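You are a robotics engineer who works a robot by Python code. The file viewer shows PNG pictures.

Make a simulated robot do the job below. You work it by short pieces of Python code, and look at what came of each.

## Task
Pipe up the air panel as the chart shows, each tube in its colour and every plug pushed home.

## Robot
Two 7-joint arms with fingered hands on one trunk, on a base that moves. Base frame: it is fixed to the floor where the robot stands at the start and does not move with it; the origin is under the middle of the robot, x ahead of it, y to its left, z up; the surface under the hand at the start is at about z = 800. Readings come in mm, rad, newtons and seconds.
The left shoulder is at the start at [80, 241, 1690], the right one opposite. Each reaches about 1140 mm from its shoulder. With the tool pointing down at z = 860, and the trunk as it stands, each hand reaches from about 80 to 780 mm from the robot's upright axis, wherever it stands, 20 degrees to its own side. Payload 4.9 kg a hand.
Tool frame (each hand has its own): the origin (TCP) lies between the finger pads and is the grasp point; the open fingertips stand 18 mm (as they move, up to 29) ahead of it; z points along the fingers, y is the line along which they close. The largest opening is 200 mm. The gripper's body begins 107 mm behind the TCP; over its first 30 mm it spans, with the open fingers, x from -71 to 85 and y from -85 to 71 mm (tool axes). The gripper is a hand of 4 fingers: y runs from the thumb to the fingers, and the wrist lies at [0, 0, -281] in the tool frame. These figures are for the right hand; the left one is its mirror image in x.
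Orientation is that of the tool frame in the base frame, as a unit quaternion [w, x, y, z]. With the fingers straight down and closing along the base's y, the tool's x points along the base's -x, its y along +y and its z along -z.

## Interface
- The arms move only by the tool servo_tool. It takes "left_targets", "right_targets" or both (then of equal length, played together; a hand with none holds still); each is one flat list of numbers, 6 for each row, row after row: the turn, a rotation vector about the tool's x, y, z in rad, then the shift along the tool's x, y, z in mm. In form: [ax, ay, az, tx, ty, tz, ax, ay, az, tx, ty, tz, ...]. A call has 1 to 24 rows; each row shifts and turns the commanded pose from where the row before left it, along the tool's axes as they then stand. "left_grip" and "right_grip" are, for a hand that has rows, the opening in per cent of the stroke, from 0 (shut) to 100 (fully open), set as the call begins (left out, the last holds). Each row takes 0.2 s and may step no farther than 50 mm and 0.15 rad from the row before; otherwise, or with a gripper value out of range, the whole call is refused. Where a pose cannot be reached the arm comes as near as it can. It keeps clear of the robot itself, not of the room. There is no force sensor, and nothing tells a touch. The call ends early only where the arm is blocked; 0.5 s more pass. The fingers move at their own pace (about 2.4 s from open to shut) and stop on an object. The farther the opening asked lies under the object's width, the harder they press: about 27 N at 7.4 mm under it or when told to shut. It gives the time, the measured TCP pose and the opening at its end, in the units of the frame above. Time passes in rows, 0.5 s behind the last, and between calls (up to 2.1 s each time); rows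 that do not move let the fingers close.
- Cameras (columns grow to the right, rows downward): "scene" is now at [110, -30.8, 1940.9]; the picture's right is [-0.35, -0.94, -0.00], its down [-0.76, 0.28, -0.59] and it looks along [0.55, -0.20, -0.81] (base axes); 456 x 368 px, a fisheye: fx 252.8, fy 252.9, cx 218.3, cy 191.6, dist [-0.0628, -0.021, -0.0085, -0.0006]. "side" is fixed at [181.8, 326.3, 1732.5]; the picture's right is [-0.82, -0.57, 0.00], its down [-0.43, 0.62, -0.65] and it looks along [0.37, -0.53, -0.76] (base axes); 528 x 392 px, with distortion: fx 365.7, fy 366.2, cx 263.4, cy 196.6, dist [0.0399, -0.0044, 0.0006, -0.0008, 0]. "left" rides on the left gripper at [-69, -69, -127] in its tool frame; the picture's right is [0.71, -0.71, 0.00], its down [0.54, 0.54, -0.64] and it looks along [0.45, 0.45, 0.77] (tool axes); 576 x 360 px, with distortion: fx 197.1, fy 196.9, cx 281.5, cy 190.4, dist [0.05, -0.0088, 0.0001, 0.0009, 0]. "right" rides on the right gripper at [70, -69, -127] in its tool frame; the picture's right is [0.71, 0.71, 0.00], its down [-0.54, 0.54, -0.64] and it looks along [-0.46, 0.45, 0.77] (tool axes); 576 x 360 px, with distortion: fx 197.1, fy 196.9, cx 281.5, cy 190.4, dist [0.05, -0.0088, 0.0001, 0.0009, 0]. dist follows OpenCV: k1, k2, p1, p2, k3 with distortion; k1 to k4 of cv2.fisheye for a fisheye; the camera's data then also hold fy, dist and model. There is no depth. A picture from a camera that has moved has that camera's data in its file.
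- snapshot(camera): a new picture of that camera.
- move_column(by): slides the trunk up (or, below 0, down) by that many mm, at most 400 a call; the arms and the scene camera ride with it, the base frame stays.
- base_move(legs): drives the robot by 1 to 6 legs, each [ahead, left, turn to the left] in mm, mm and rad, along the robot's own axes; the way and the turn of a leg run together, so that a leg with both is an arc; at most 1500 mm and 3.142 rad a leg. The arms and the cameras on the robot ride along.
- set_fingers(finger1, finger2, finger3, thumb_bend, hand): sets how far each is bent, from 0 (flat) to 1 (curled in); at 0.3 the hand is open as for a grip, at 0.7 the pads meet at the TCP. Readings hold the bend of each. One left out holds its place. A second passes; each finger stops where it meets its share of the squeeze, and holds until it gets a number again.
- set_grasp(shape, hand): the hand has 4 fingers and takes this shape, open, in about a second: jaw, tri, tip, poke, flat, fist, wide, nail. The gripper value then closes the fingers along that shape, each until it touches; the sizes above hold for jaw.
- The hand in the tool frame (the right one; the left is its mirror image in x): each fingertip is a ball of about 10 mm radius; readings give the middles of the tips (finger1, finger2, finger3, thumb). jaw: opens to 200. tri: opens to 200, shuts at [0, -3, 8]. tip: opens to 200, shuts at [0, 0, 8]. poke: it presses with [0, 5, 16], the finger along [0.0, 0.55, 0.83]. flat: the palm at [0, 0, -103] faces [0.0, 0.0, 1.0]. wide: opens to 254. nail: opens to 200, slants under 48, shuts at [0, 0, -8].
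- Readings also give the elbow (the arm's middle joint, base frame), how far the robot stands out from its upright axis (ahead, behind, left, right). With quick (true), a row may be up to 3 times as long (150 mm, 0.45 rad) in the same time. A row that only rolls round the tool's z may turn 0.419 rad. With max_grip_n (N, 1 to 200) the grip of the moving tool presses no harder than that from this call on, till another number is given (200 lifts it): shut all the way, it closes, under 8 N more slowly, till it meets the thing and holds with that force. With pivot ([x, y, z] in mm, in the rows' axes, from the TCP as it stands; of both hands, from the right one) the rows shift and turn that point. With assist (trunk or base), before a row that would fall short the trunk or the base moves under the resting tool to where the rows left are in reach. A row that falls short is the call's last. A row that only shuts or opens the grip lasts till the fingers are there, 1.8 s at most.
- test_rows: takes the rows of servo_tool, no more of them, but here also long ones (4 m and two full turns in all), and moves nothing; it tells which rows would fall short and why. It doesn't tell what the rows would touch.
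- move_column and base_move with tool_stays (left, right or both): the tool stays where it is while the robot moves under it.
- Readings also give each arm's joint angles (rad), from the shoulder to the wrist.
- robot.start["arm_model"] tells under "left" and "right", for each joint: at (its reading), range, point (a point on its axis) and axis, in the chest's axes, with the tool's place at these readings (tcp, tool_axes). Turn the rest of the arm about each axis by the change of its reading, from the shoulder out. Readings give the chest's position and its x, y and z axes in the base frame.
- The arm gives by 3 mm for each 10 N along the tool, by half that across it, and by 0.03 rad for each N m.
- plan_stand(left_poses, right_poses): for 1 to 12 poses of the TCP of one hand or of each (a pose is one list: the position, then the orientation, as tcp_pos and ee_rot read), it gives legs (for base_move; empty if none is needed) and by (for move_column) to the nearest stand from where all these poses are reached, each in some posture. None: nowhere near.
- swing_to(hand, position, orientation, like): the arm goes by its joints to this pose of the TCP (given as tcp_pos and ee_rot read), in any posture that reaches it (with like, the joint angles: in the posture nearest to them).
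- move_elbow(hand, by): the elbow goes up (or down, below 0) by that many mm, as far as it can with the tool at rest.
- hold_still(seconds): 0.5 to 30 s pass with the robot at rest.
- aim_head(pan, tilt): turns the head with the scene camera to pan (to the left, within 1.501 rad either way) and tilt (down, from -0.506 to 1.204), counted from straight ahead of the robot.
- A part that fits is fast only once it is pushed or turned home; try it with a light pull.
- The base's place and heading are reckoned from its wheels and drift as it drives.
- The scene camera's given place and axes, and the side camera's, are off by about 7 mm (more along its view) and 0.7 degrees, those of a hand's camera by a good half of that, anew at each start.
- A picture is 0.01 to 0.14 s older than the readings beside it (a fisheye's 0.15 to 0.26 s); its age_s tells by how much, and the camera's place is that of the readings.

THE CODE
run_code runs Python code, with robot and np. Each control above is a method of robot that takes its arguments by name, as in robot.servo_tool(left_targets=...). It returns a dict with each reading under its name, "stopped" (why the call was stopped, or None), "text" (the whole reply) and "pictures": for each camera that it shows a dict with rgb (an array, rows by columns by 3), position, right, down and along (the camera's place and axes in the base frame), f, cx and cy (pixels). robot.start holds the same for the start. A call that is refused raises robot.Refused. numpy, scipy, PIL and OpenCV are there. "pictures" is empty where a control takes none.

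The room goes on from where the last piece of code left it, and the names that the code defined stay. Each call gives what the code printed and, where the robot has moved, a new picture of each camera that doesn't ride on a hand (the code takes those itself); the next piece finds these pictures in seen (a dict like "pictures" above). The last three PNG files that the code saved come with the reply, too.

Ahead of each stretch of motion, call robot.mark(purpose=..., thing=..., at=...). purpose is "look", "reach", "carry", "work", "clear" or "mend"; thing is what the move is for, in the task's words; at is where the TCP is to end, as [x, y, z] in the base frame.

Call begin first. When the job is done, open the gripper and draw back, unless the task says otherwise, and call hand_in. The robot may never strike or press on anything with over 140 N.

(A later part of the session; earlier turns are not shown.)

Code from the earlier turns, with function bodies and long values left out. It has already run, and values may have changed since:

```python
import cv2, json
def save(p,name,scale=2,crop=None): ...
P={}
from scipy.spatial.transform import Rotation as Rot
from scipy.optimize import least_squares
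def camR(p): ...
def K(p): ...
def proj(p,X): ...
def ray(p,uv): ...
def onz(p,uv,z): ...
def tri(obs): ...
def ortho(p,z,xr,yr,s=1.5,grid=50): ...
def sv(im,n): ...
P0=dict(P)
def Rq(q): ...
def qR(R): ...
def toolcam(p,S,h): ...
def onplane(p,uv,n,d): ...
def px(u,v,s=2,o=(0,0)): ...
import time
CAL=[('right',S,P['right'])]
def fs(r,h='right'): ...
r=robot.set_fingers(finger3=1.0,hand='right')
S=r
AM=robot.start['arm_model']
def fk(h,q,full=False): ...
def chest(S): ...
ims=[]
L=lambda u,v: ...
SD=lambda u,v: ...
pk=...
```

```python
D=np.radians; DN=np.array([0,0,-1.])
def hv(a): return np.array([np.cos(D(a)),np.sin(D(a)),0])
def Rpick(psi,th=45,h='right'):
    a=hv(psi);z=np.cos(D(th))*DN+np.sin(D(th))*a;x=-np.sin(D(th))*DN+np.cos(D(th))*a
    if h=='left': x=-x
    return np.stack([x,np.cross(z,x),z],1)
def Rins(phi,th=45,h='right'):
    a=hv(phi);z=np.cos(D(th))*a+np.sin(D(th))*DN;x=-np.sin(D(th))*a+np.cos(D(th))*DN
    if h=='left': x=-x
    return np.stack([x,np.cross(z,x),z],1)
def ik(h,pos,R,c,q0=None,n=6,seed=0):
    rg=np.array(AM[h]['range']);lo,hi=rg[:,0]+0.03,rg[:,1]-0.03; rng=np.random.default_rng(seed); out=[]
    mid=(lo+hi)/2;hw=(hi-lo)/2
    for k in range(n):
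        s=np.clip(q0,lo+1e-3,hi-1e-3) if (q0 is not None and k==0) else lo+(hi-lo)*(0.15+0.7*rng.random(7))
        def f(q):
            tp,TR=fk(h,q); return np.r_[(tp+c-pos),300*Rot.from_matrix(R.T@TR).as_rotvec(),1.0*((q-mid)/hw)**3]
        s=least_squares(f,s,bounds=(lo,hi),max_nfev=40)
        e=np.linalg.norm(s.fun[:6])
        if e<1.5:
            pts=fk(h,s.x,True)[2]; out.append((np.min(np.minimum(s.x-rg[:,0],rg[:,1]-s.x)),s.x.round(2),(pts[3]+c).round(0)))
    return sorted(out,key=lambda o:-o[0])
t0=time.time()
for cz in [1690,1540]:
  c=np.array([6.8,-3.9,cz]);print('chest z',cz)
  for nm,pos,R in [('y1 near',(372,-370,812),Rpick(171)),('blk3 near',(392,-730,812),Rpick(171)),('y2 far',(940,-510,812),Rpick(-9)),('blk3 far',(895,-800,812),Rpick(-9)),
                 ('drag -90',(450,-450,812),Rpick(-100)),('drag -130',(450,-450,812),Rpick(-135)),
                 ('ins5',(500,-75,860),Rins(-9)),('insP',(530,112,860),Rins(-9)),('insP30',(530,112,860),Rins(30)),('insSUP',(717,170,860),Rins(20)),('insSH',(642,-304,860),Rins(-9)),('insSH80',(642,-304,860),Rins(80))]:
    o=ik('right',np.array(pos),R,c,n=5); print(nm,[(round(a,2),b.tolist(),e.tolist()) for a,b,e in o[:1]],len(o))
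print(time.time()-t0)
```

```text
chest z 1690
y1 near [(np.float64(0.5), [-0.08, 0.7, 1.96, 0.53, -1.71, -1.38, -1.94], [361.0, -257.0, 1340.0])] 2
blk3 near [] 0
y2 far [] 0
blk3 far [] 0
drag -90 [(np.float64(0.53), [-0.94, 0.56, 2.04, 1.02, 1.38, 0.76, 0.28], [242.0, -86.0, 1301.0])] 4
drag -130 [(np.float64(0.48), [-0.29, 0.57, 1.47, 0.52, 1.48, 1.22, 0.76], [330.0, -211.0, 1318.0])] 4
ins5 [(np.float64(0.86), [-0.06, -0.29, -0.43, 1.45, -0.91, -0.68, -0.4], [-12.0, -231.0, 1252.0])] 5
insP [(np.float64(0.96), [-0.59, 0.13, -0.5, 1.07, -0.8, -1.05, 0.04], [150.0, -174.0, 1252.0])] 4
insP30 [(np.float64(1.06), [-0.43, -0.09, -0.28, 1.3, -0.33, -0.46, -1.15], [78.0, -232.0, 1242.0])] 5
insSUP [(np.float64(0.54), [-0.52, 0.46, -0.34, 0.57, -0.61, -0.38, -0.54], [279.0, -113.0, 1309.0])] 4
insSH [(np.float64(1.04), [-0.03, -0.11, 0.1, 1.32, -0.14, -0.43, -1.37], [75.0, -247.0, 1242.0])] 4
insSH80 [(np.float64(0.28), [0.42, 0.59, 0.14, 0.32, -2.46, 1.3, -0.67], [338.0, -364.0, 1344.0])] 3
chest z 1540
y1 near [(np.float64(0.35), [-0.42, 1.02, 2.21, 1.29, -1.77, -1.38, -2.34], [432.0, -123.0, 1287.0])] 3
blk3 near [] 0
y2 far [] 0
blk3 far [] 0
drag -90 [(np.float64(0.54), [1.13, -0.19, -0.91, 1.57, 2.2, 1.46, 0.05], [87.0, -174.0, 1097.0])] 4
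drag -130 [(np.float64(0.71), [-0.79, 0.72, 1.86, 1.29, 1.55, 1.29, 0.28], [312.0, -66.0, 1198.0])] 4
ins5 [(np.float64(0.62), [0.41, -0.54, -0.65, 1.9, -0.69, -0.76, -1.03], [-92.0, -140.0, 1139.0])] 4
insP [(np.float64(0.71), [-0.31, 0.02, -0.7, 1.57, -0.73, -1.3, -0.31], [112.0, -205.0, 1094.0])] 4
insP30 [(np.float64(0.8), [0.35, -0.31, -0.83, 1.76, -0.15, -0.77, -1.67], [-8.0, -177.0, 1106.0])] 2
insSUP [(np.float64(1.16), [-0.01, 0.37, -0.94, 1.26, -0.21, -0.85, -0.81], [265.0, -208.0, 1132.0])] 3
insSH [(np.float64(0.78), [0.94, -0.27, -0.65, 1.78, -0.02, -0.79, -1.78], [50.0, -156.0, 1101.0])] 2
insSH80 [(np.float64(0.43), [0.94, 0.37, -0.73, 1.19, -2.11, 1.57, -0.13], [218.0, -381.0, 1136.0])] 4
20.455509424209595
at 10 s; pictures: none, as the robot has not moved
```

```python
ts=toolcam(P['side'],S,'right')
f=lambda u,v:px(u,v,7,(290,0))
for nm,uv in [('f1 pip',(622,497)),('f1 dip',(535,537)),('f3 pip',(313,424)),('f3 dip',(405,465)),
              ('poke f3 pip',(212,373)),('poke f3 dip',(270,456)),('poke f1 pip',(618,500)),('poke f1 dip',(530,541)),
              ('.75 f1 pip',(540,497)),('.75 f1 dip',(461,551)),('.75 f3 pip',(271,413)),('.67 f1 pip',(556,505)),('.67 f1 dip',(495,570)),('.67 f3 pip',(258,410)),('.67 f3 dip',(287,500))]:
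    print(nm,onplane(ts,f(*uv),[0,1,0],12).round(1))
im=cv2.resize(P['side']['rgb'][0:120,290:420],None,fx=10,fy=10,interpolation=cv2.INTER_CUBIC)
for t in S['right_fingertips']:
    uv=(proj(ts,t)-[290,0]+0.5)*10-0.5; cv2.circle(im,tuple(int(x) for x in uv),int(10*365*10/np.linalg.norm(ts['position'])),(255,0,0),1)
sv(im,'a.png')
```

```text
f1 pip [ 89.2  12.  -58.4]
f1 dip [ 59.2  12.  -31.1]
f3 pip [-43.1  12.  -47.4]
f3 dip [ -0.5  12.  -43. ]
poke f3 pip [-91.3  12.  -54.8]
poke f3 dip [-59.9  12.  -27.9]
poke f1 pip [ 88.   12.  -56.7]
poke f1 dip [ 57.6  12.  -28.8]
.75 f1 pip [ 57.4  12.  -47.9]
.75 f1 dip [ 30.3  12.  -15. ]
.75 f3 pip [-62.3  12.  -46.2]
.67 f1 pip [ 64.5  12.  -46.8]
.67 f1 dip [ 46.1  12.  -11.8]
.67 f3 pip [-68.3  12.  -45.7]
.67 f3 dip [-49.3  12.  -11.4]
at 10 s; pictures: a.png
```

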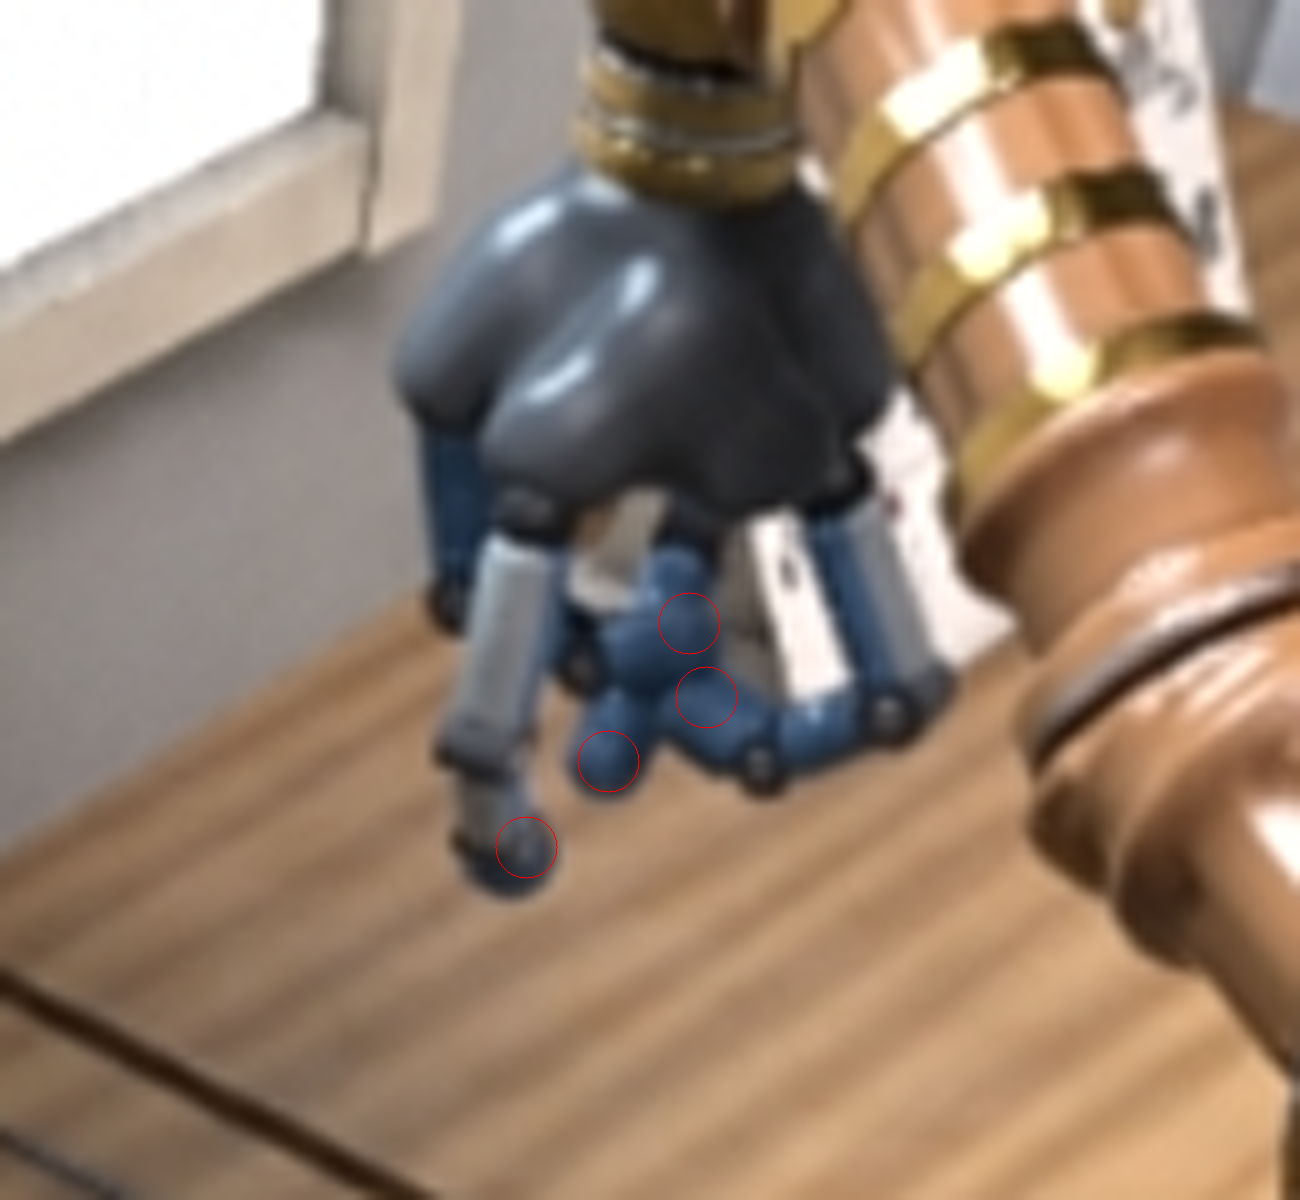

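```python
from scipy.spatial.transform import Slerp
from scipy.ndimage import gaussian_filter1d
TH=47.; PIN=np.array([0,0,7.3]); YAW=-9.0
CMD={h:(np.array(S[h+'_tcp_pos']),Rq(S[h+'_ee_rot'])) for h in ['left','right']}
def meas(h='right',s=None):
    s=s or S; return np.array(s[h+'_tcp_pos']),Rq(s[h+'_ee_rot'])
def tcp_of(pin,R): return np.array(pin,float)-R@PIN
def pin_now(s=None):
    t,R=meas('right',s); return t+R@PIN
def path(start,wps,v=45.,w=0.135,n=None,rnd=35.,ease=True):
    ps=[start[0]]+[np.array(p,float) for p,R in wps]; Rs=[start[1]]+[R for p,R in wps]
    seg=[max(np.linalg.norm(ps[i+1]-ps[i])/v,np.linalg.norm(Rot.from_matrix(Rs[i].T@Rs[i+1]).as_rotvec())/w,1e-3) for i in range(len(wps))]
    T=np.r_[0,np.cumsum(seg)]; N=600; tt=np.linspace(0,T[-1],N)
    pp=np.stack([np.interp(tt,T,np.array(ps)[:,k]) for k in range(3)],1)
    if len(wps)>1 and rnd>0:
        sg=min(rnd/v/T[-1]*N,N/8); m=int(4*sg)+1
        ext=np.r_[2*pp[0]-pp[m:0:-1],pp,2*pp[-1]-pp[-2:-m-2:-1]]
        pp=gaussian_filter1d(ext,sg,axis=0)[m:m+N]
    sl=Slerp(T,Rot.from_matrix(np.array(Rs)))
    k=n or max(1,int(np.ceil(T[-1]+(1.0 if ease and T[-1]>1.5 else 0))))
    sp=np.ones(k)
    if ease and k>=3: sp[0]=sp[-1]=0.5
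    u=np.cumsum(sp)/sp.sum()*T[-1]; u[-1]=T[-1]
    return [(np.array([np.interp(x,tt,pp[:,j]) for j in range(3)]),sl(min(x,T[-1])).as_matrix()) for x in u]
def rows_of(start,poses):
    p,R=start;out=[]
    for q,Q in poses:
        out+=list(Rot.from_matrix(R.T@Q).as_rotvec())+list(R.T@(q-p)); p,R=q,Q
    return [float(x) for x in out]
LOG=[]
def run(poses,left=None,**kw):
    global S
    nn=max(len(poses or []),len(left or [])); nc=int(np.ceil(nn/24)); per=int(np.ceil(nn/nc))
    for i in range(0,nn,per):
        a=dict(kw); ch={}
        for h,ps in (('right',poses),('left',left)):
            if ps:
                ps=list(ps)+[ps[-1]]*(nn-len(ps)); ch[h]=ps[i:i+per]; a[h+'_targets']=rows_of(CMD[h],ch[h])
        S=robot.servo_tool(**a)
        for h in ch: CMD[h]=ch[h][-1]
        if S['stopped']:
            print('STOPPED',S['stopped'],S['text'][:400])
            for h in ch: CMD[h]=meas(h)
            break
    t,R=meas(); 
    print('t',S['time'],'pin',pin_now().round(1),'err',(t-CMD['right'][0]).round(1),np.degrees(Rot.from_matrix(R@CMD['right'][1].T).as_rotvec()).round(2),'q',S['right_joint angles'],'chest',S['chest position'][2])
    return S
def test(poses,h='right'):
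    idx=np.unique(np.linspace(0,len(poses)-1,min(24,len(poses))).round().astype(int))
    r=robot.test_rows(**{h+'_targets':rows_of(CMD[h],[poses[i] for i in idx])}); print(r['text'][:700]); return r
def W(pin,R): return (tcp_of(pin,R),R)
def Rz(a): return Rot.from_euler('z',a,degrees=True).as_matrix()
R0=CMD['left'][1]
lp=path(CMD['left'],[((520,300,1060),Rz(35)@R0),((270,600,1040),Rz(85)@R0)])
Rp=Rpick(171,TH)
rp=path(CMD['right'],[W((385,-372,900),Rp)],n=len(lp))
print(len(lp),len(rp))
test(lp,'left'); r=test(rp+path(rp[-1],[W((372,-370,812),Rp),W((400,-340,900),Rp),W((488,-150,900),Rins(YAW,TH)),W((488,-150,856),Rins(YAW,TH))]))
print(r.keys())
```

```text
17 17
every row is in reach
left fingertips at the last pose, as now bent (base frame): [[276.0, 709.0, 1029.0], [157.0, 610.0, 1029.0], [257.0, 490.0, 1030.0], [376.0, 590.0, 1030.0]]
every row is in reach
right fingertips at the last pose, as now bent (base frame): [[432.0, -141.0, 865.0], [492.0, -122.0, 855.0], [427.0, -140.0, 885.0], [483.0, -177.0, 856.0]]
dict_keys(['stopped', 'text', 'every row is in reach', 'right fingertips at the last pose, as now bent (base frame)', 'pictures'])
at 10 s; pictures: scene, side
```

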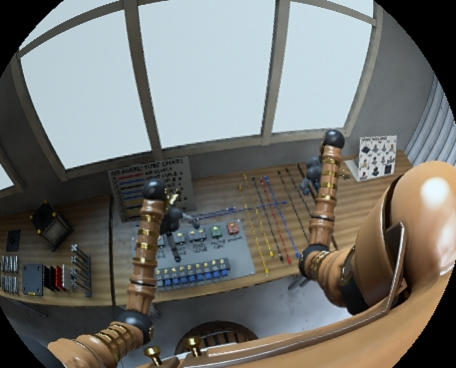

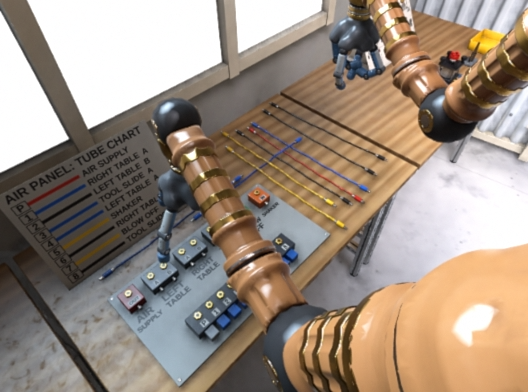

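```python
OBS=[dict(S=robot.start,p=P0['right']),dict(S=CAL[1][1],p=CAL[1][2])]
def shot(keep=True):
    p=robot.snapshot(camera='right')['pictures']['right']; o=dict(S=S,p=p)
    if keep: OBS.append(o)
    return o
robot.mark(purpose='reach',thing='yellow tube',at=[385,-372,905])
S=robot.set_fingers(finger1=0.77,hand='right'); fs(S)
run(rp,lp); fs(S)
o=shot(); save(o['p'],'r.png',2.5)
P['side']=robot.snapshot(camera='side')['pictures']['side']; save(P['side'],'s.png',3)
```

```text
11.6 [0.79, 0.62, 1.0, 0.63] [[17.6, -0.1, -30.9], [-0.3, 28.3, 8.5], [24.7, -0.4, -57.7], [0.1, -26.5, 6.4]] 34.0 None
t 16.3 pin [ 387.4 -372.9  898.5] err [ 2.4 -0.9 -1.5] [-0.34  0.09  0.14] q [0.998, 0.471, -1.286, 0.965, 0.646, -1.962, -1.375] chest 1688.9
16.3 [0.77, 0.62, 1.0, 0.62] [[-5.2, 0.1, -3.8], [-0.3, 28.3, 8.5], [25.6, 0.3, -58.4], [0.1, -24.5, 4.0]] 12.3 None
at 16 s; pictures: scene, side, r.png, s.png
```

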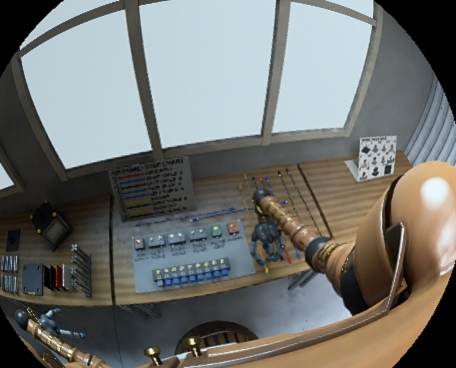

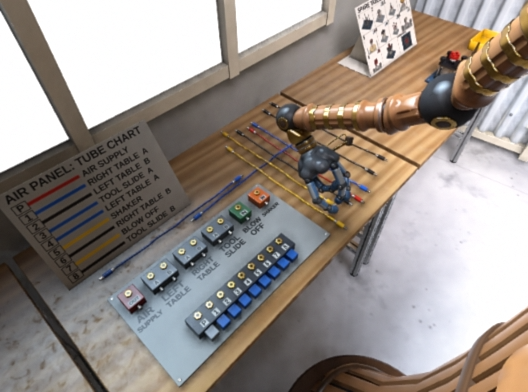

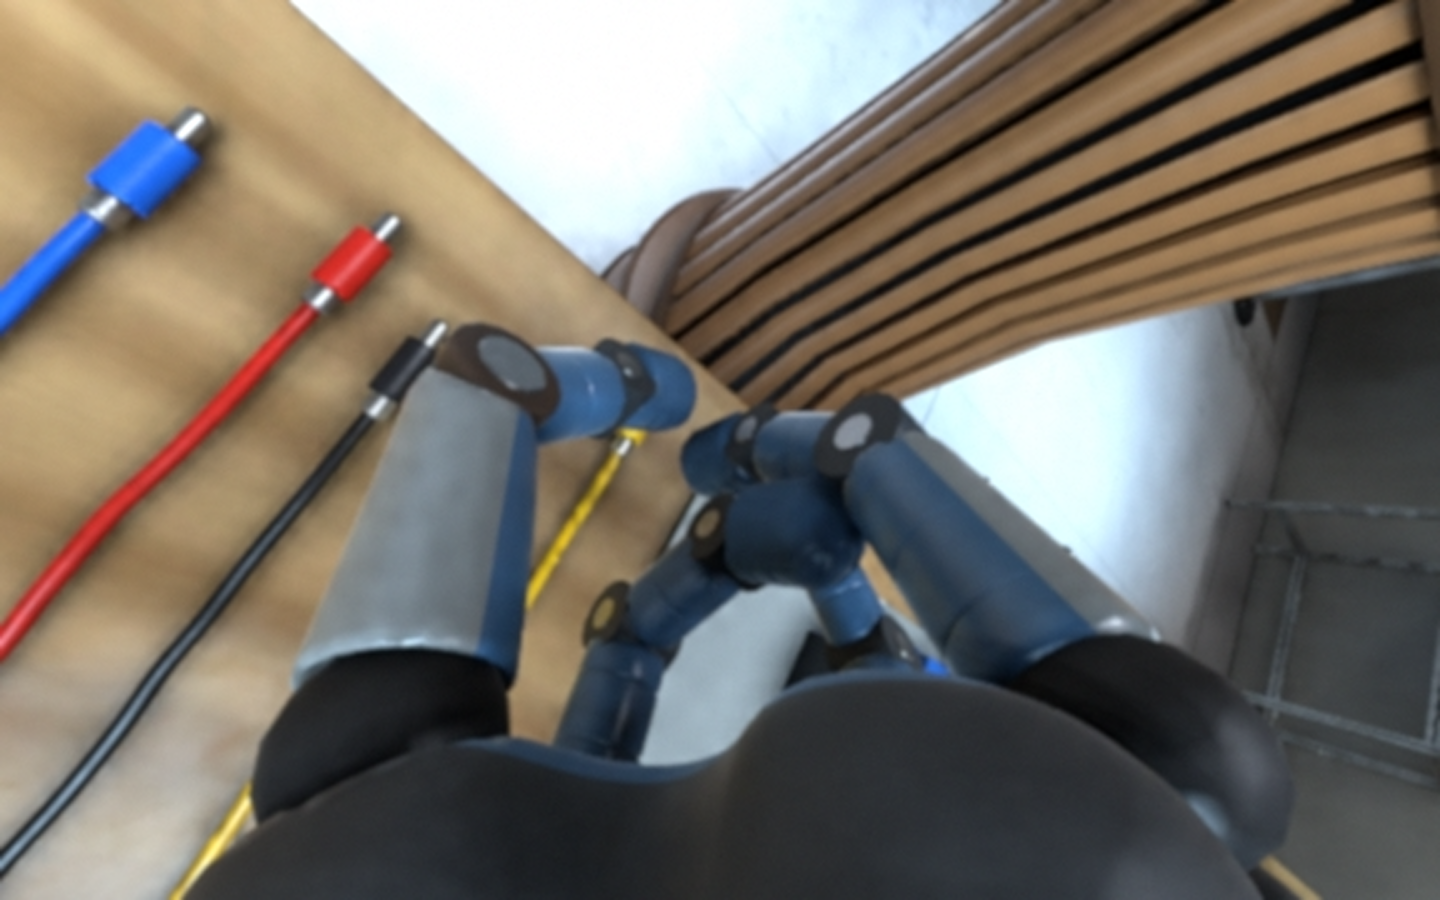

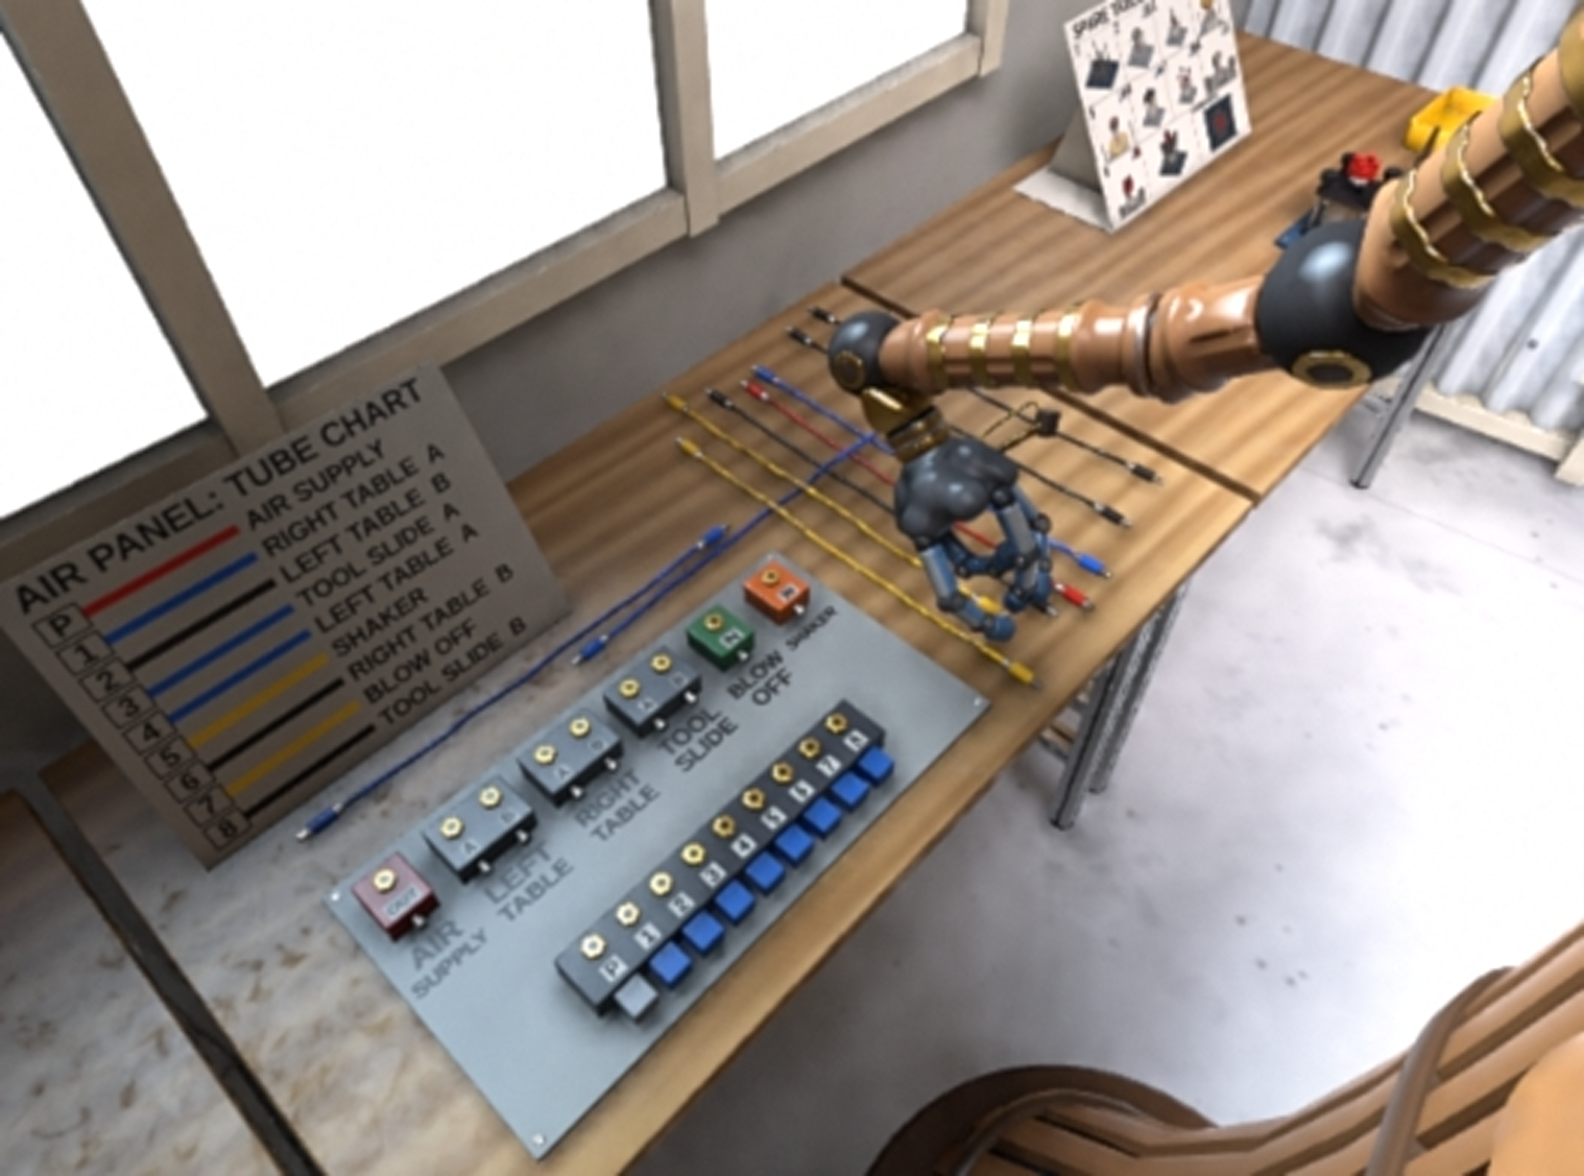

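```python
SIDE0=P['side']; SC0=seen['scene']
save(SIDE0,'a.png',8,crop=(170,215,320,355))
save(P0['left'],'b.png',10,crop=(235,75,375,195))
```

```text
at 16 s; pictures: a.png, b.png
```

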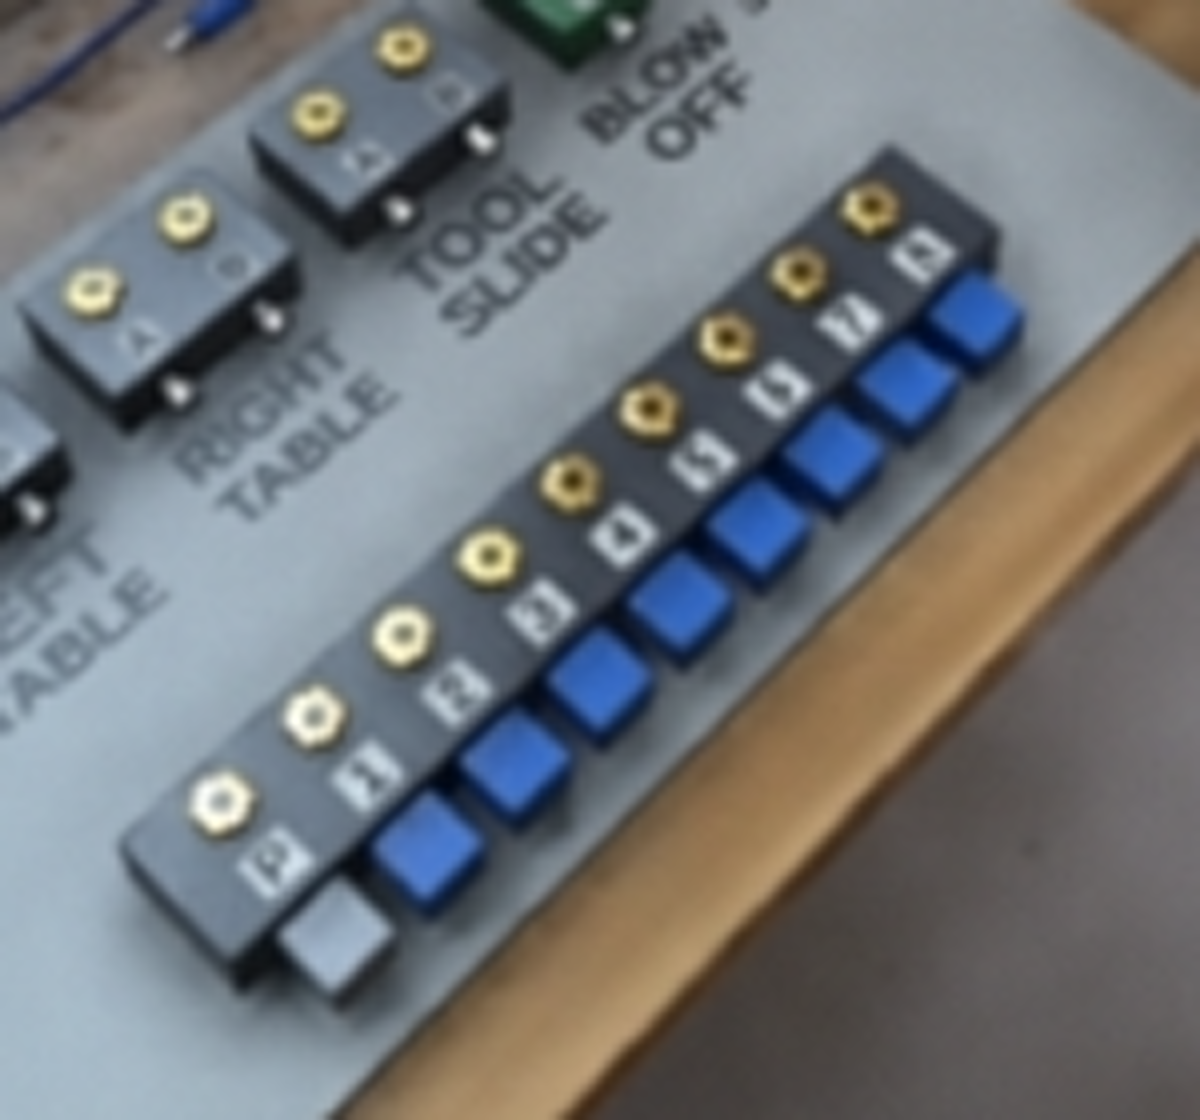

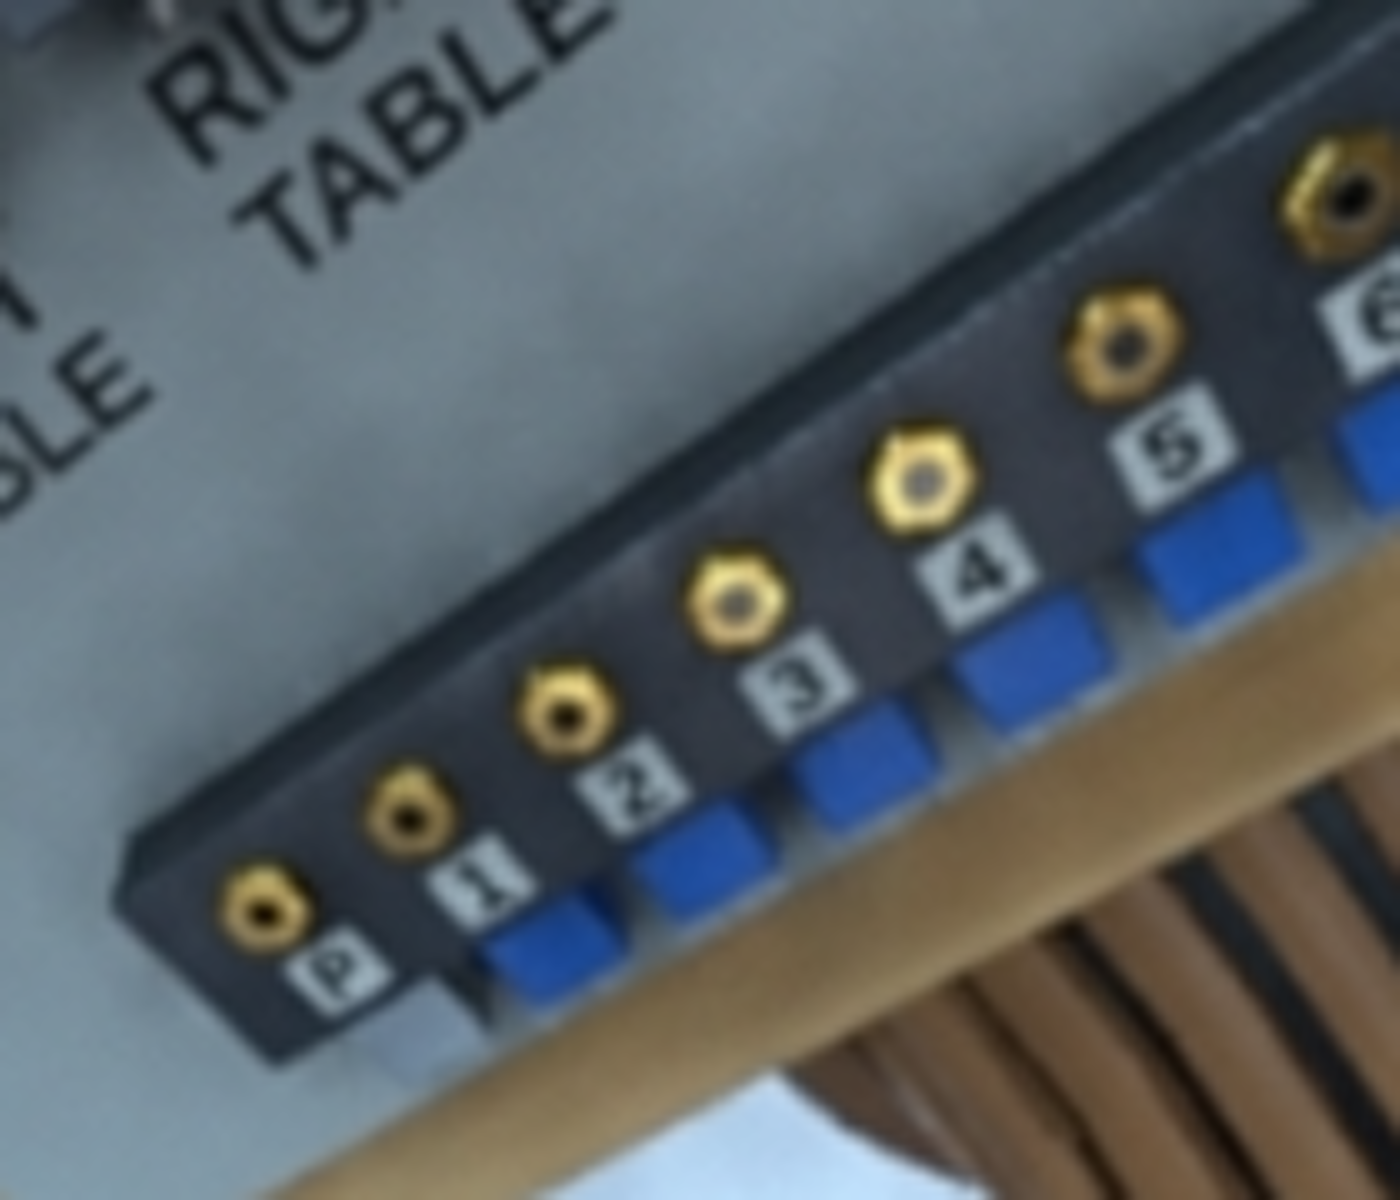

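```python
A=lambda u,v:px(u,v,8,(170,215)); B=lambda u,v:px(u,v,10,(235,75))
U=hv(YAW);V=hv(YAW+90)
pp={}
for k,a,b in [('p4',(571,481),(924,482)),('p5',(651,408),(1126,348)),('cube4 FL',(685,648),(1006,735)),('cube4 FR',(734,603),(1115,668)),('cube5 FL',(762,570),(1186,632)),('cube5 FR',(810,524),(1305,558)),('blk FL',(228,962),(275,1068)),('blk BL',(120,845),(108,905)),('lab4',(623,537),(977,568)),('lab5',(702,461),(1172,446))]:
    X,e=tri([(SIDE0,A(*a)),(P0['left'],B(*b))]);pp[k]=X;print(k,X.round(1),round((X-pp['p4'])@U,1),e)
save(OBS[-1]['p'],'a.png',7,crop=(10,25,280,200))
save(OBS[1]['p'],'b.png',7,crop=(295,0,445,130))
```

```text
p4 [507.  -35.8 846.1] 0.0 [array([-0.2,  0.1]), array([ 0.3, -0.1])]
p5 [501.2 -72.9 846.3] 0.1 [array([-0.4,  0.2]), array([ 0.7, -0.2])]
cube4 FL [446.  -15.2 828.5] -63.5 [array([-0.4,  0.2]), array([ 0.6, -0.1])]
cube4 FR [442.1 -38.1 827. ] -63.7 [array([-0.3,  0.2]), array([ 0.6, -0.1])]
cube5 FL [440.5 -52.  829.8] -63.2 [array([-0.4,  0.2]), array([ 0.6, -0.1])]
cube5 FR [437.  -75.3 828.9] -63.0 [array([-0.4,  0.3]), array([ 0.8, -0.1])]
blk FL [498.3 147.  835.8] -37.2 [array([ 0.2, -0. ]), array([-0.2,  0. ])]
blk BL [550.6 139.2 835.3] 15.7 [array([-0.1,  0. ]), array([ 0.1, -0. ])]
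lab4 [483.3 -32.4 837.6] -23.9 [array([-0.3,  0.1]), array([ 0.5, -0.1])]
lab5 [477.7 -69.5 838.7] -23.6 [array([-0.4,  0.3]), array([ 0.8, -0.2])]
at 16 s; pictures: a.png, b.png
```

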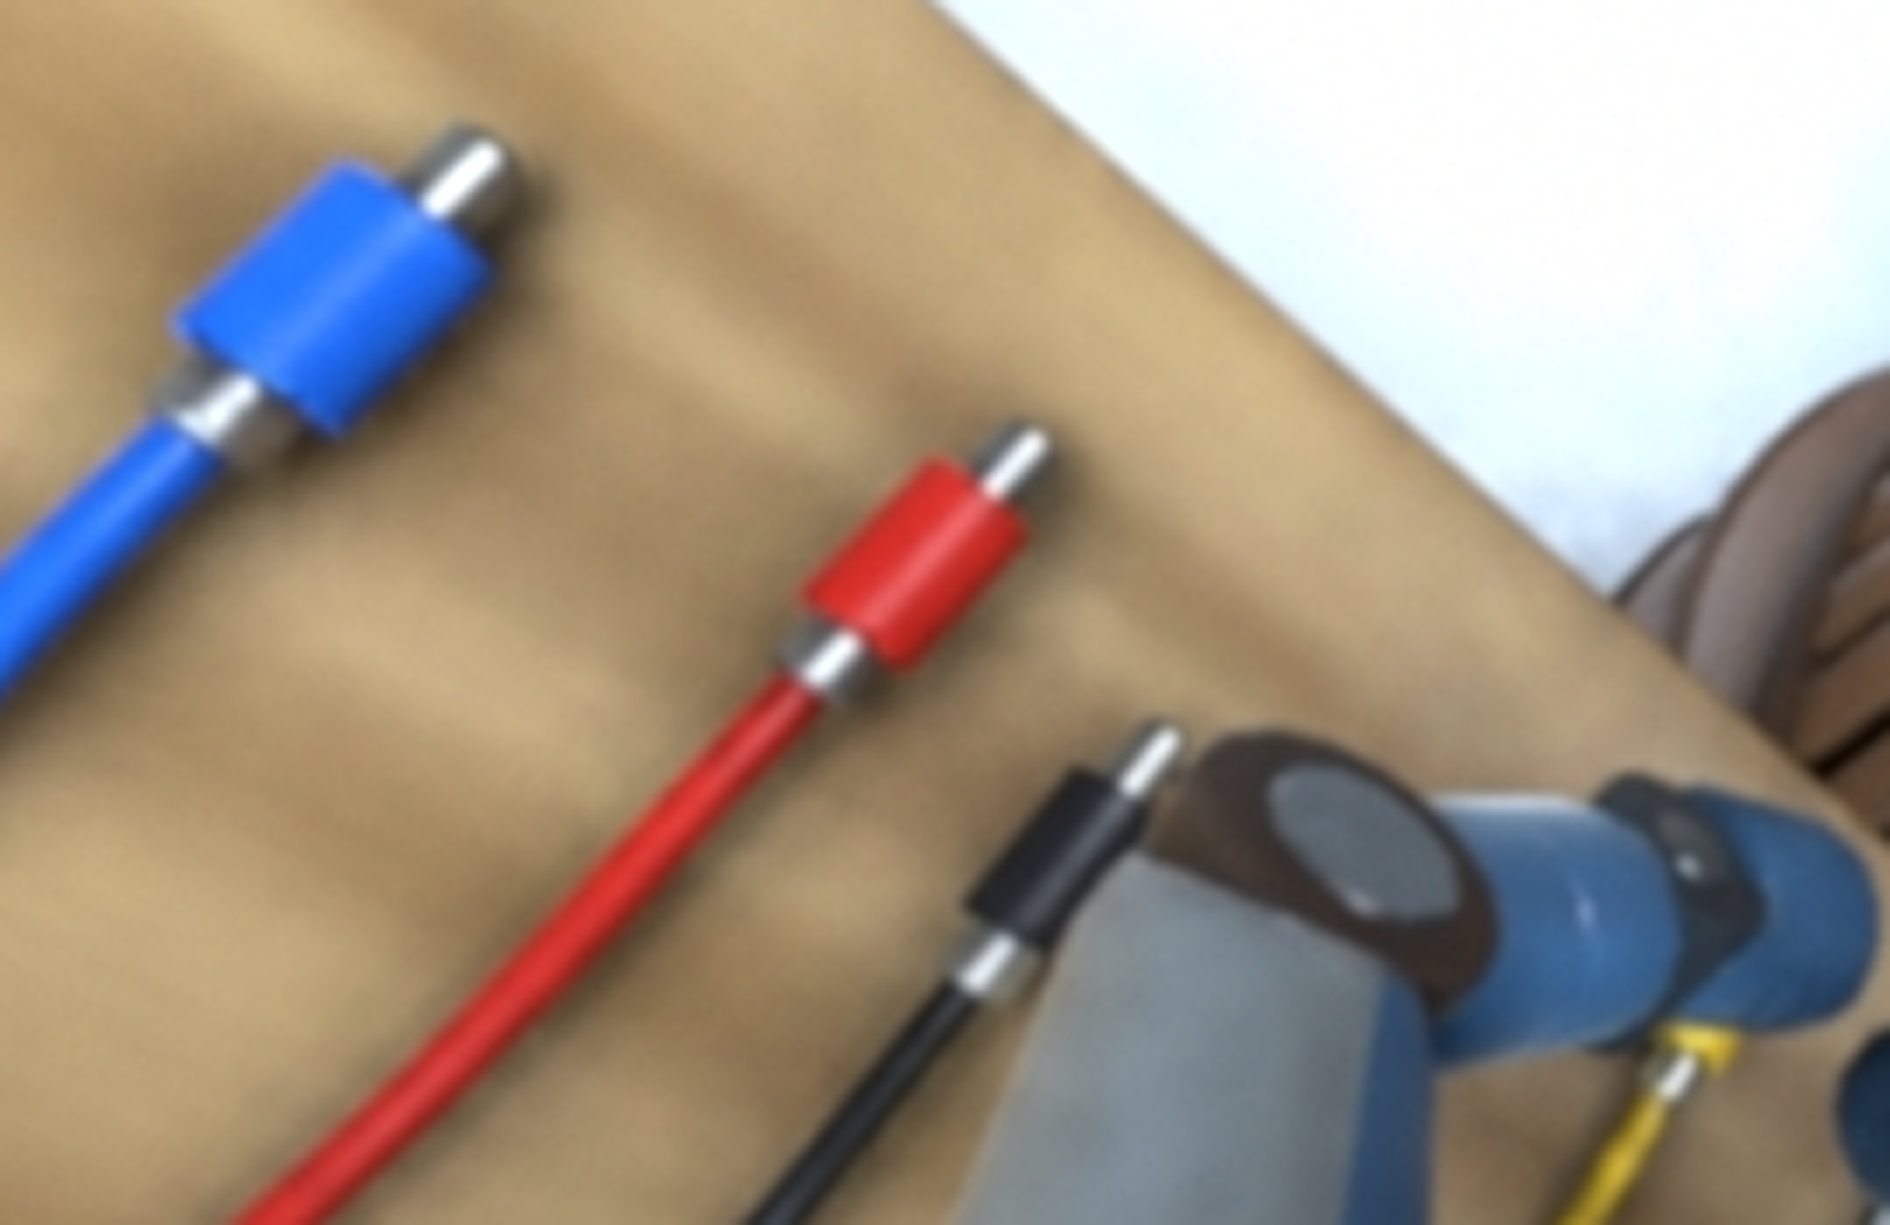

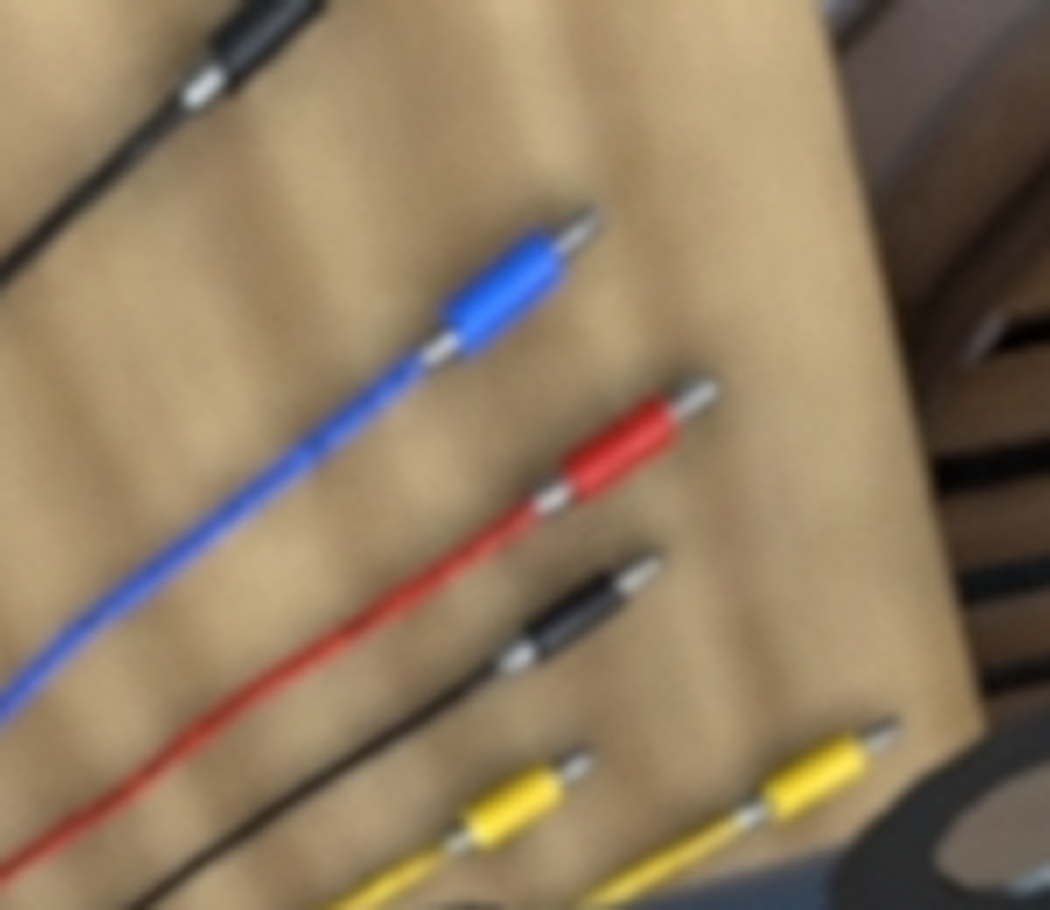

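```python
CO={'right':np.zeros(6),'left':np.zeros(6),'side':np.zeros(6),'scene':np.zeros(6)}   # corrections in camera axes: shift mm, turn rad
def fix(p,c):
    R=camR(p); q=dict(p); q['position']=np.array(p['position'])+R@c[:3]; R=R@Rot.from_rotvec(c[3:]).as_matrix()
    q['right'],q['down'],q['along']=R[:,0],R[:,1],R[:,2]; return q
MEAS=[]   # (cam, picture, point name, uv, sigma)
def add(cam,p,d,f,sg=0.4):
    for k,uv in d.items(): MEAS.append((cam,p,k,f(*uv),sg))
add('right',OBS[2]['p'],{'b1n':(335,297),'rn':(916,566),'k1n':(1058,860)},lambda u,v:px(u,v,7,(10,25)))
add('right',OBS[2]['p'],{'y1fer':(1672,1080),'rfer':(832,662),'k1fer':(990,963),'b1fer':(225,408)},lambda u,v:px(u,v,7,(10,25)),0.7)
add('right',OBS[1]['p'],{'b1n':(506,291),'rn':(623,446),'k1n':(576,614),'y2n':(514,804),'y1n':(816,775)},lambda u,v:px(u,v,7,(295,0)))
add('right',OBS[1]['p'],{'y1fer':(752,813),'rfer':(553,498),'k1fer':(517,657),'b1fer':(442,350)},lambda u,v:px(u,v,7,(295,0)),0.7)
add('side',P0['side'],{'b1n':(981,589),'rn':(948,651),'k1n':(876,665),'y2n':(777,671),'y1n':(843,804)},lambda u,v:px(u,v,6,(200,90)))
add('side',SIDE0,{'P':(221,801),'1':(313,716),'2':(402,635),'3':(489,556),'4':(571,481),'5':(651,408),'6':(726,338),'7':(799,271),'8':(870,207),'RA':(92,290),'RB':(186,217),'TA':(318,112),'TB':(403,45)},A,0.25)
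add('left',P0['left'],{'P':(265,913),'1':(409,816),'2':(567,716),'3':(738,603),'4':(924,482),'5':(1126,348),'6':(1352,196)},B,0.25)
add('left',P0['left'],{'SUP':(108,724),'LA':(257,573),'LB':(358,471),'RA':(531,289),'RB':(664,147)},lambda u,v:px(u,v,6,(140,0)),0.25)
add('side',P0['side'],{'SUP':(769,1099),'LA':(903,993),'RA':(1089,847),'RB':(1159,793)},lambda u,v:px(u,v,6,(0,110)),0.25)
add('side',SIDE0,{'LB':(490,797),'BO':(713,622),'SH':(770,578)},SD,0.4)
add('right',P0['right'],{'SH':(995,1264),'BO':(1083,1378),'8':(1503,1203),'7':(1530,1261)},lambda u,v:px(u,v,7,(190,20)),0.5)
# fingertip balls (tool frame), picked from the overlays
TIPM=[]
for (h,s_,p),i,uv in [(CAL[0],1,(405,343)),(CAL[0],3,(172,138)),(CAL[1],3,(965-650,275)),(CAL[1],1,(1068-650,465))]:
    TIPM.append((toolcam(p,s_,h),np.array(s_['right_fingertips'][i]),px(uv[0]+850,uv[1]+450,4)))
for i,uv in [(2,(518,562)),(1,(860,560))]:
    TIPM.append((toolcam(P0['right'],robot.start,'right'),np.array(robot.start['right_fingertips'][i]),px(uv[0],uv[1],2.4)))
MAN=['P','1','2','3','4','5','6','7','8'];ACT=['SUP','LA','LB','RA','RB','TA','TB','BO','SH']
PT={}
def BA(verbose=True):
    names=sorted({m[2] for m in MEAS}); cams=['right','left','side']
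    X0=[]
    for n in names:
        m=[m for m in MEAS if m[2]==n][0]
        X0.append(PT[n] if n in PT else onz(m[1],m[3],843 if n in MAN+ACT else 807))
    pics=[];
    for m in MEAS:
        if m[0]=='right' and not any(m[1] is q for q in pics): pics.append(m[1])
    pid=[([j for j,q in enumerate(pics) if q is m[1]] or [-1])[0] for m in MEAS]
    x0=np.r_[np.concatenate([CO[c] for c in cams]),[807,843,D(YAW),38],np.zeros(6*len(pics)),np.concatenate(X0)]
    o=22+6*len(pics)
    grp={}
    for j,m in enumerate(MEAS): grp.setdefault((m[0],id(m[1])),[]).append(j)
    def f(x,det=False):
        co={c:x[6*i:6*i+6] for i,c in enumerate(cams)}; zt,zp,yaw,pitch=x[18:22]; dp=x[22:o].reshape(-1,6); X=dict(zip(names,x[o:].reshape(-1,3)))
        E=np.zeros((len(MEAS),2))
        for (c,_),js in grp.items():
            q=fix(MEAS[js[0]][1],co[c]+(dp[pid[js[0]]] if c=='right' else 0))
            E[js]=proj(q,np.array([X[MEAS[j][2]] for j in js]))-np.array([MEAS[j][3] for j in js])
        if det: return E,X,co,x[18:22]
        res=[(E/np.array([m[4] for m in MEAS])[:,None]).ravel()]
        for q,t,uv in TIPM: res.append((proj(fix(q,co['right']),t)-uv)/1.5)
        for c,s1,s2 in [('right',4,.007),('left',4,.007),('side',7,.012)]: res.append(co[c]/np.array([s1]*3+[s2]*3))
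        res.append((dp/np.array([.4]*3+[.0012]*3)).ravel())
        u=np.array([np.cos(yaw),np.sin(yaw),0]);v=np.array([-u[1],u[0],0])
        for n in names:
            if n in MAN+ACT: res.append([(X[n][2]-zp)/0.1])
            elif not n.startswith('_'): res.append([(X[n][2]-zt)/0.4])
        for i,n in enumerate(MAN[1:],1): res.append((X[n]-X['P']+v*pitch*i)[:2]/0.1)
        for n in ACT[1:]: res.append([(X[n]-X['SUP'])@u/0.1])
        return np.concatenate(res)
    s=least_squares(f,x0,x_scale='jac',loss='soft_l1',f_scale=2.0)
    E,X,co,g=f(s.x,True); CO.update(co); PT.update(X)
    sd=np.sqrt(np.diag(np.linalg.inv(s.jac.T@s.jac)))
    print('rms px',np.sqrt((E**2).mean()).round(2),'plug z,port z,yaw,pitch',g[0].round(1),g[1].round(1),np.degrees(g[2]).round(2),g[3].round(2),'sd',sd[18:22].round(2))
    for i,c in enumerate(cams): print(c,co[c][:3].round(1),np.degrees(co[c][3:]).round(2),'sd',sd[6*i:6*i+3].round(1),np.degrees(sd[6*i+3:6*i+6]).round(2))
    print('big',[(m[0],m[2],e.round(1).tolist()) for m,e in zip(MEAS,E) if np.linalg.norm(e)>2.5*m[4]])
    if verbose: print({k:v.round(1).tolist() for k,v in X.items()})
BA()
```

```text
rms px 0.17 plug z,port z,yaw,pitch 802.5 836.3 -8.66 38.18 sd [2.57 2.57 0.   0.2 ]
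right [-5.5  2.9  0.5] [0.11 0.02 0.17] sd [0.8 0.9 1.5] [0.22 0.19 0.23]
left [-1.4 -1.5 -0.8] [ 0.22  0.09 -0.19] sd [2.3 2.5 2.4] [0.3  0.24 0.23]
side [-2.   4.5 -0.4] [-0.03  0.12 -0.06] sd [4.6 4.9 4.8] [0.24 0.22 0.23]
big []
{'1': [524.1, 77.4, 836.2], '2': [518.4, 39.7, 836.3], '3': [512.6, 1.9, 836.3], '4': [506.9, -35.8, 836.3], '5': [501.1, -73.6, 836.3], '6': [495.4, -111.3, 836.2], '7': [489.6, -149.1, 836.3], '8': [483.9, -186.8, 836.2], 'BO': [658.7, -217.9, 836.3], 'LA': [707.7, 103.9, 836.3], 'LB': [701.4, 62.8, 836.2], 'P': [529.9, 115.1, 836.3], 'RA': [691.9, 0.3, 836.3], 'RB': [685.6, -41.5, 836.2], 'SH': [645.8, -302.4, 836.2], 'SUP': [718.2, 172.6, 836.3], 'TA': [676.0, -104.2, 836.3], 'TB': [669.6, -146.5, 836.3], 'b1fer': [393.6, -552.8, 802.5], 'b1n': [376.3, -551.0, 802.4], 'k1fer': [417.2, -468.0, 802.5], 'k1n': [399.7, -466.7, 802.4], 'rfer': [388.9, -498.6, 802.5], 'rn': [371.2, -496.3, 802.4], 'y1fer': [388.4, -369.9, 802.5], 'y1n': [369.8, -368.6, 802.6], 'y2n': [440.7, -429.2, 802.5]}
at 16 s; pictures: none, as the robot has not moved
```

```python
robot.mark(purpose='reach',thing='yellow tube',at=[380,-370,850])
S=robot.set_grasp(shape='poke',hand='right'); fs(S)
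S=robot.set_fingers(finger2=0.62,thumb_bend=0.62,hand='right'); fs(S)
S=robot.hold_still(seconds=0.7); fs(S)
```

```text
17.2 [0.75, 0.75, 0.76, 0.82] [[34.1, -0.8, -39.2], [0.1, 34.4, -37.3], [-31.7, 0.6, -39.4], [0.7, 0.3, 8.3]] 0.0 None
18.5 [0.75, 0.8, 0.75, 0.33] [[34.1, -0.8, -39.2], [0.1, 16.1, -31.9], [-33.6, 0.3, -37.6], [-0.1, -42.5, 15.7]] 62.3 None
19.2 [0.75, 0.82, 0.75, 0.63] [[34.1, -0.8, -39.2], [-0.1, 6.7, -28.8], [-33.6, 0.3, -37.6], [1.0, -34.9, 10.4]] 54.9 None
at 19 s; pictures: scene, side
```

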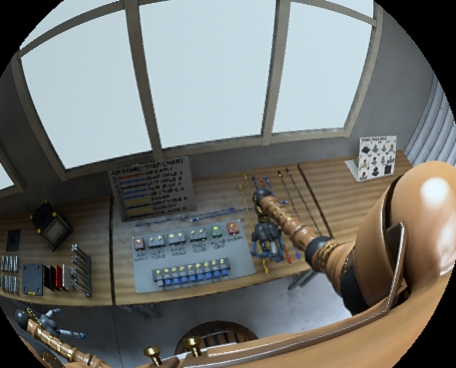

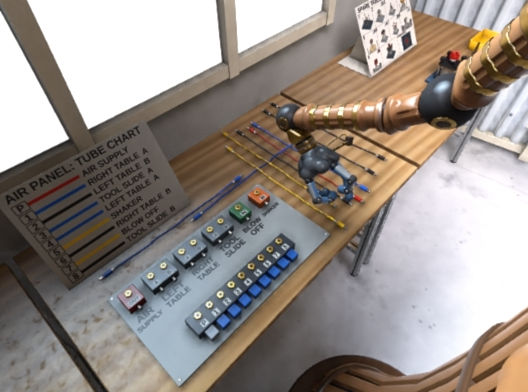

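```python
run(path(CMD['right'],[W((380,-369,855),Rpick(174,TH))],n=6)); fs(S)
S=robot.set_fingers(finger3=1.0,hand='right'); fs(S)
S=robot.hold_still(seconds=1.5); fs(S)
o=shot(); save(o['p'],'r.png',2.5)
def cam(o): return fix(o['p'],CO['right'])
sv(ortho(cam(o),802.5,(330,470),(-580,-300),5.5,grid=10),'a.png')
```

```text
t 20.9 pin [ 380.4 -369.6  854.4] err [ 0.4 -0.5 -0.6] [-0.08  0.23  0.04] q [0.845, 0.496, -1.258, 0.761, 0.674, -1.82, -1.443] chest 1688.9
20.9 [0.75, 0.71, 0.75, 0.62] [[34.1, -0.8, -39.2], [-0.3, 18.7, -4.1], [-33.6, 0.3, -37.6], [0.2, -26.6, 5.7]] 47.6 None
22.2 [0.75, 0.62, 0.81, 0.62] [[34.1, -0.8, -39.2], [0.1, 29.9, 7.9], [-14.0, -0.7, -32.3], [0.2, -26.6, 5.7]] 47.6 None
23.7 [0.75, 0.62, 0.92, 0.62] [[34.1, -0.8, -39.2], [0.1, 29.9, 7.9], [13.5, 0.4, -42.5], [0.2, -26.6, 5.7]] 47.7 None
at 24 s; pictures: scene, side, r.png, a.png
```

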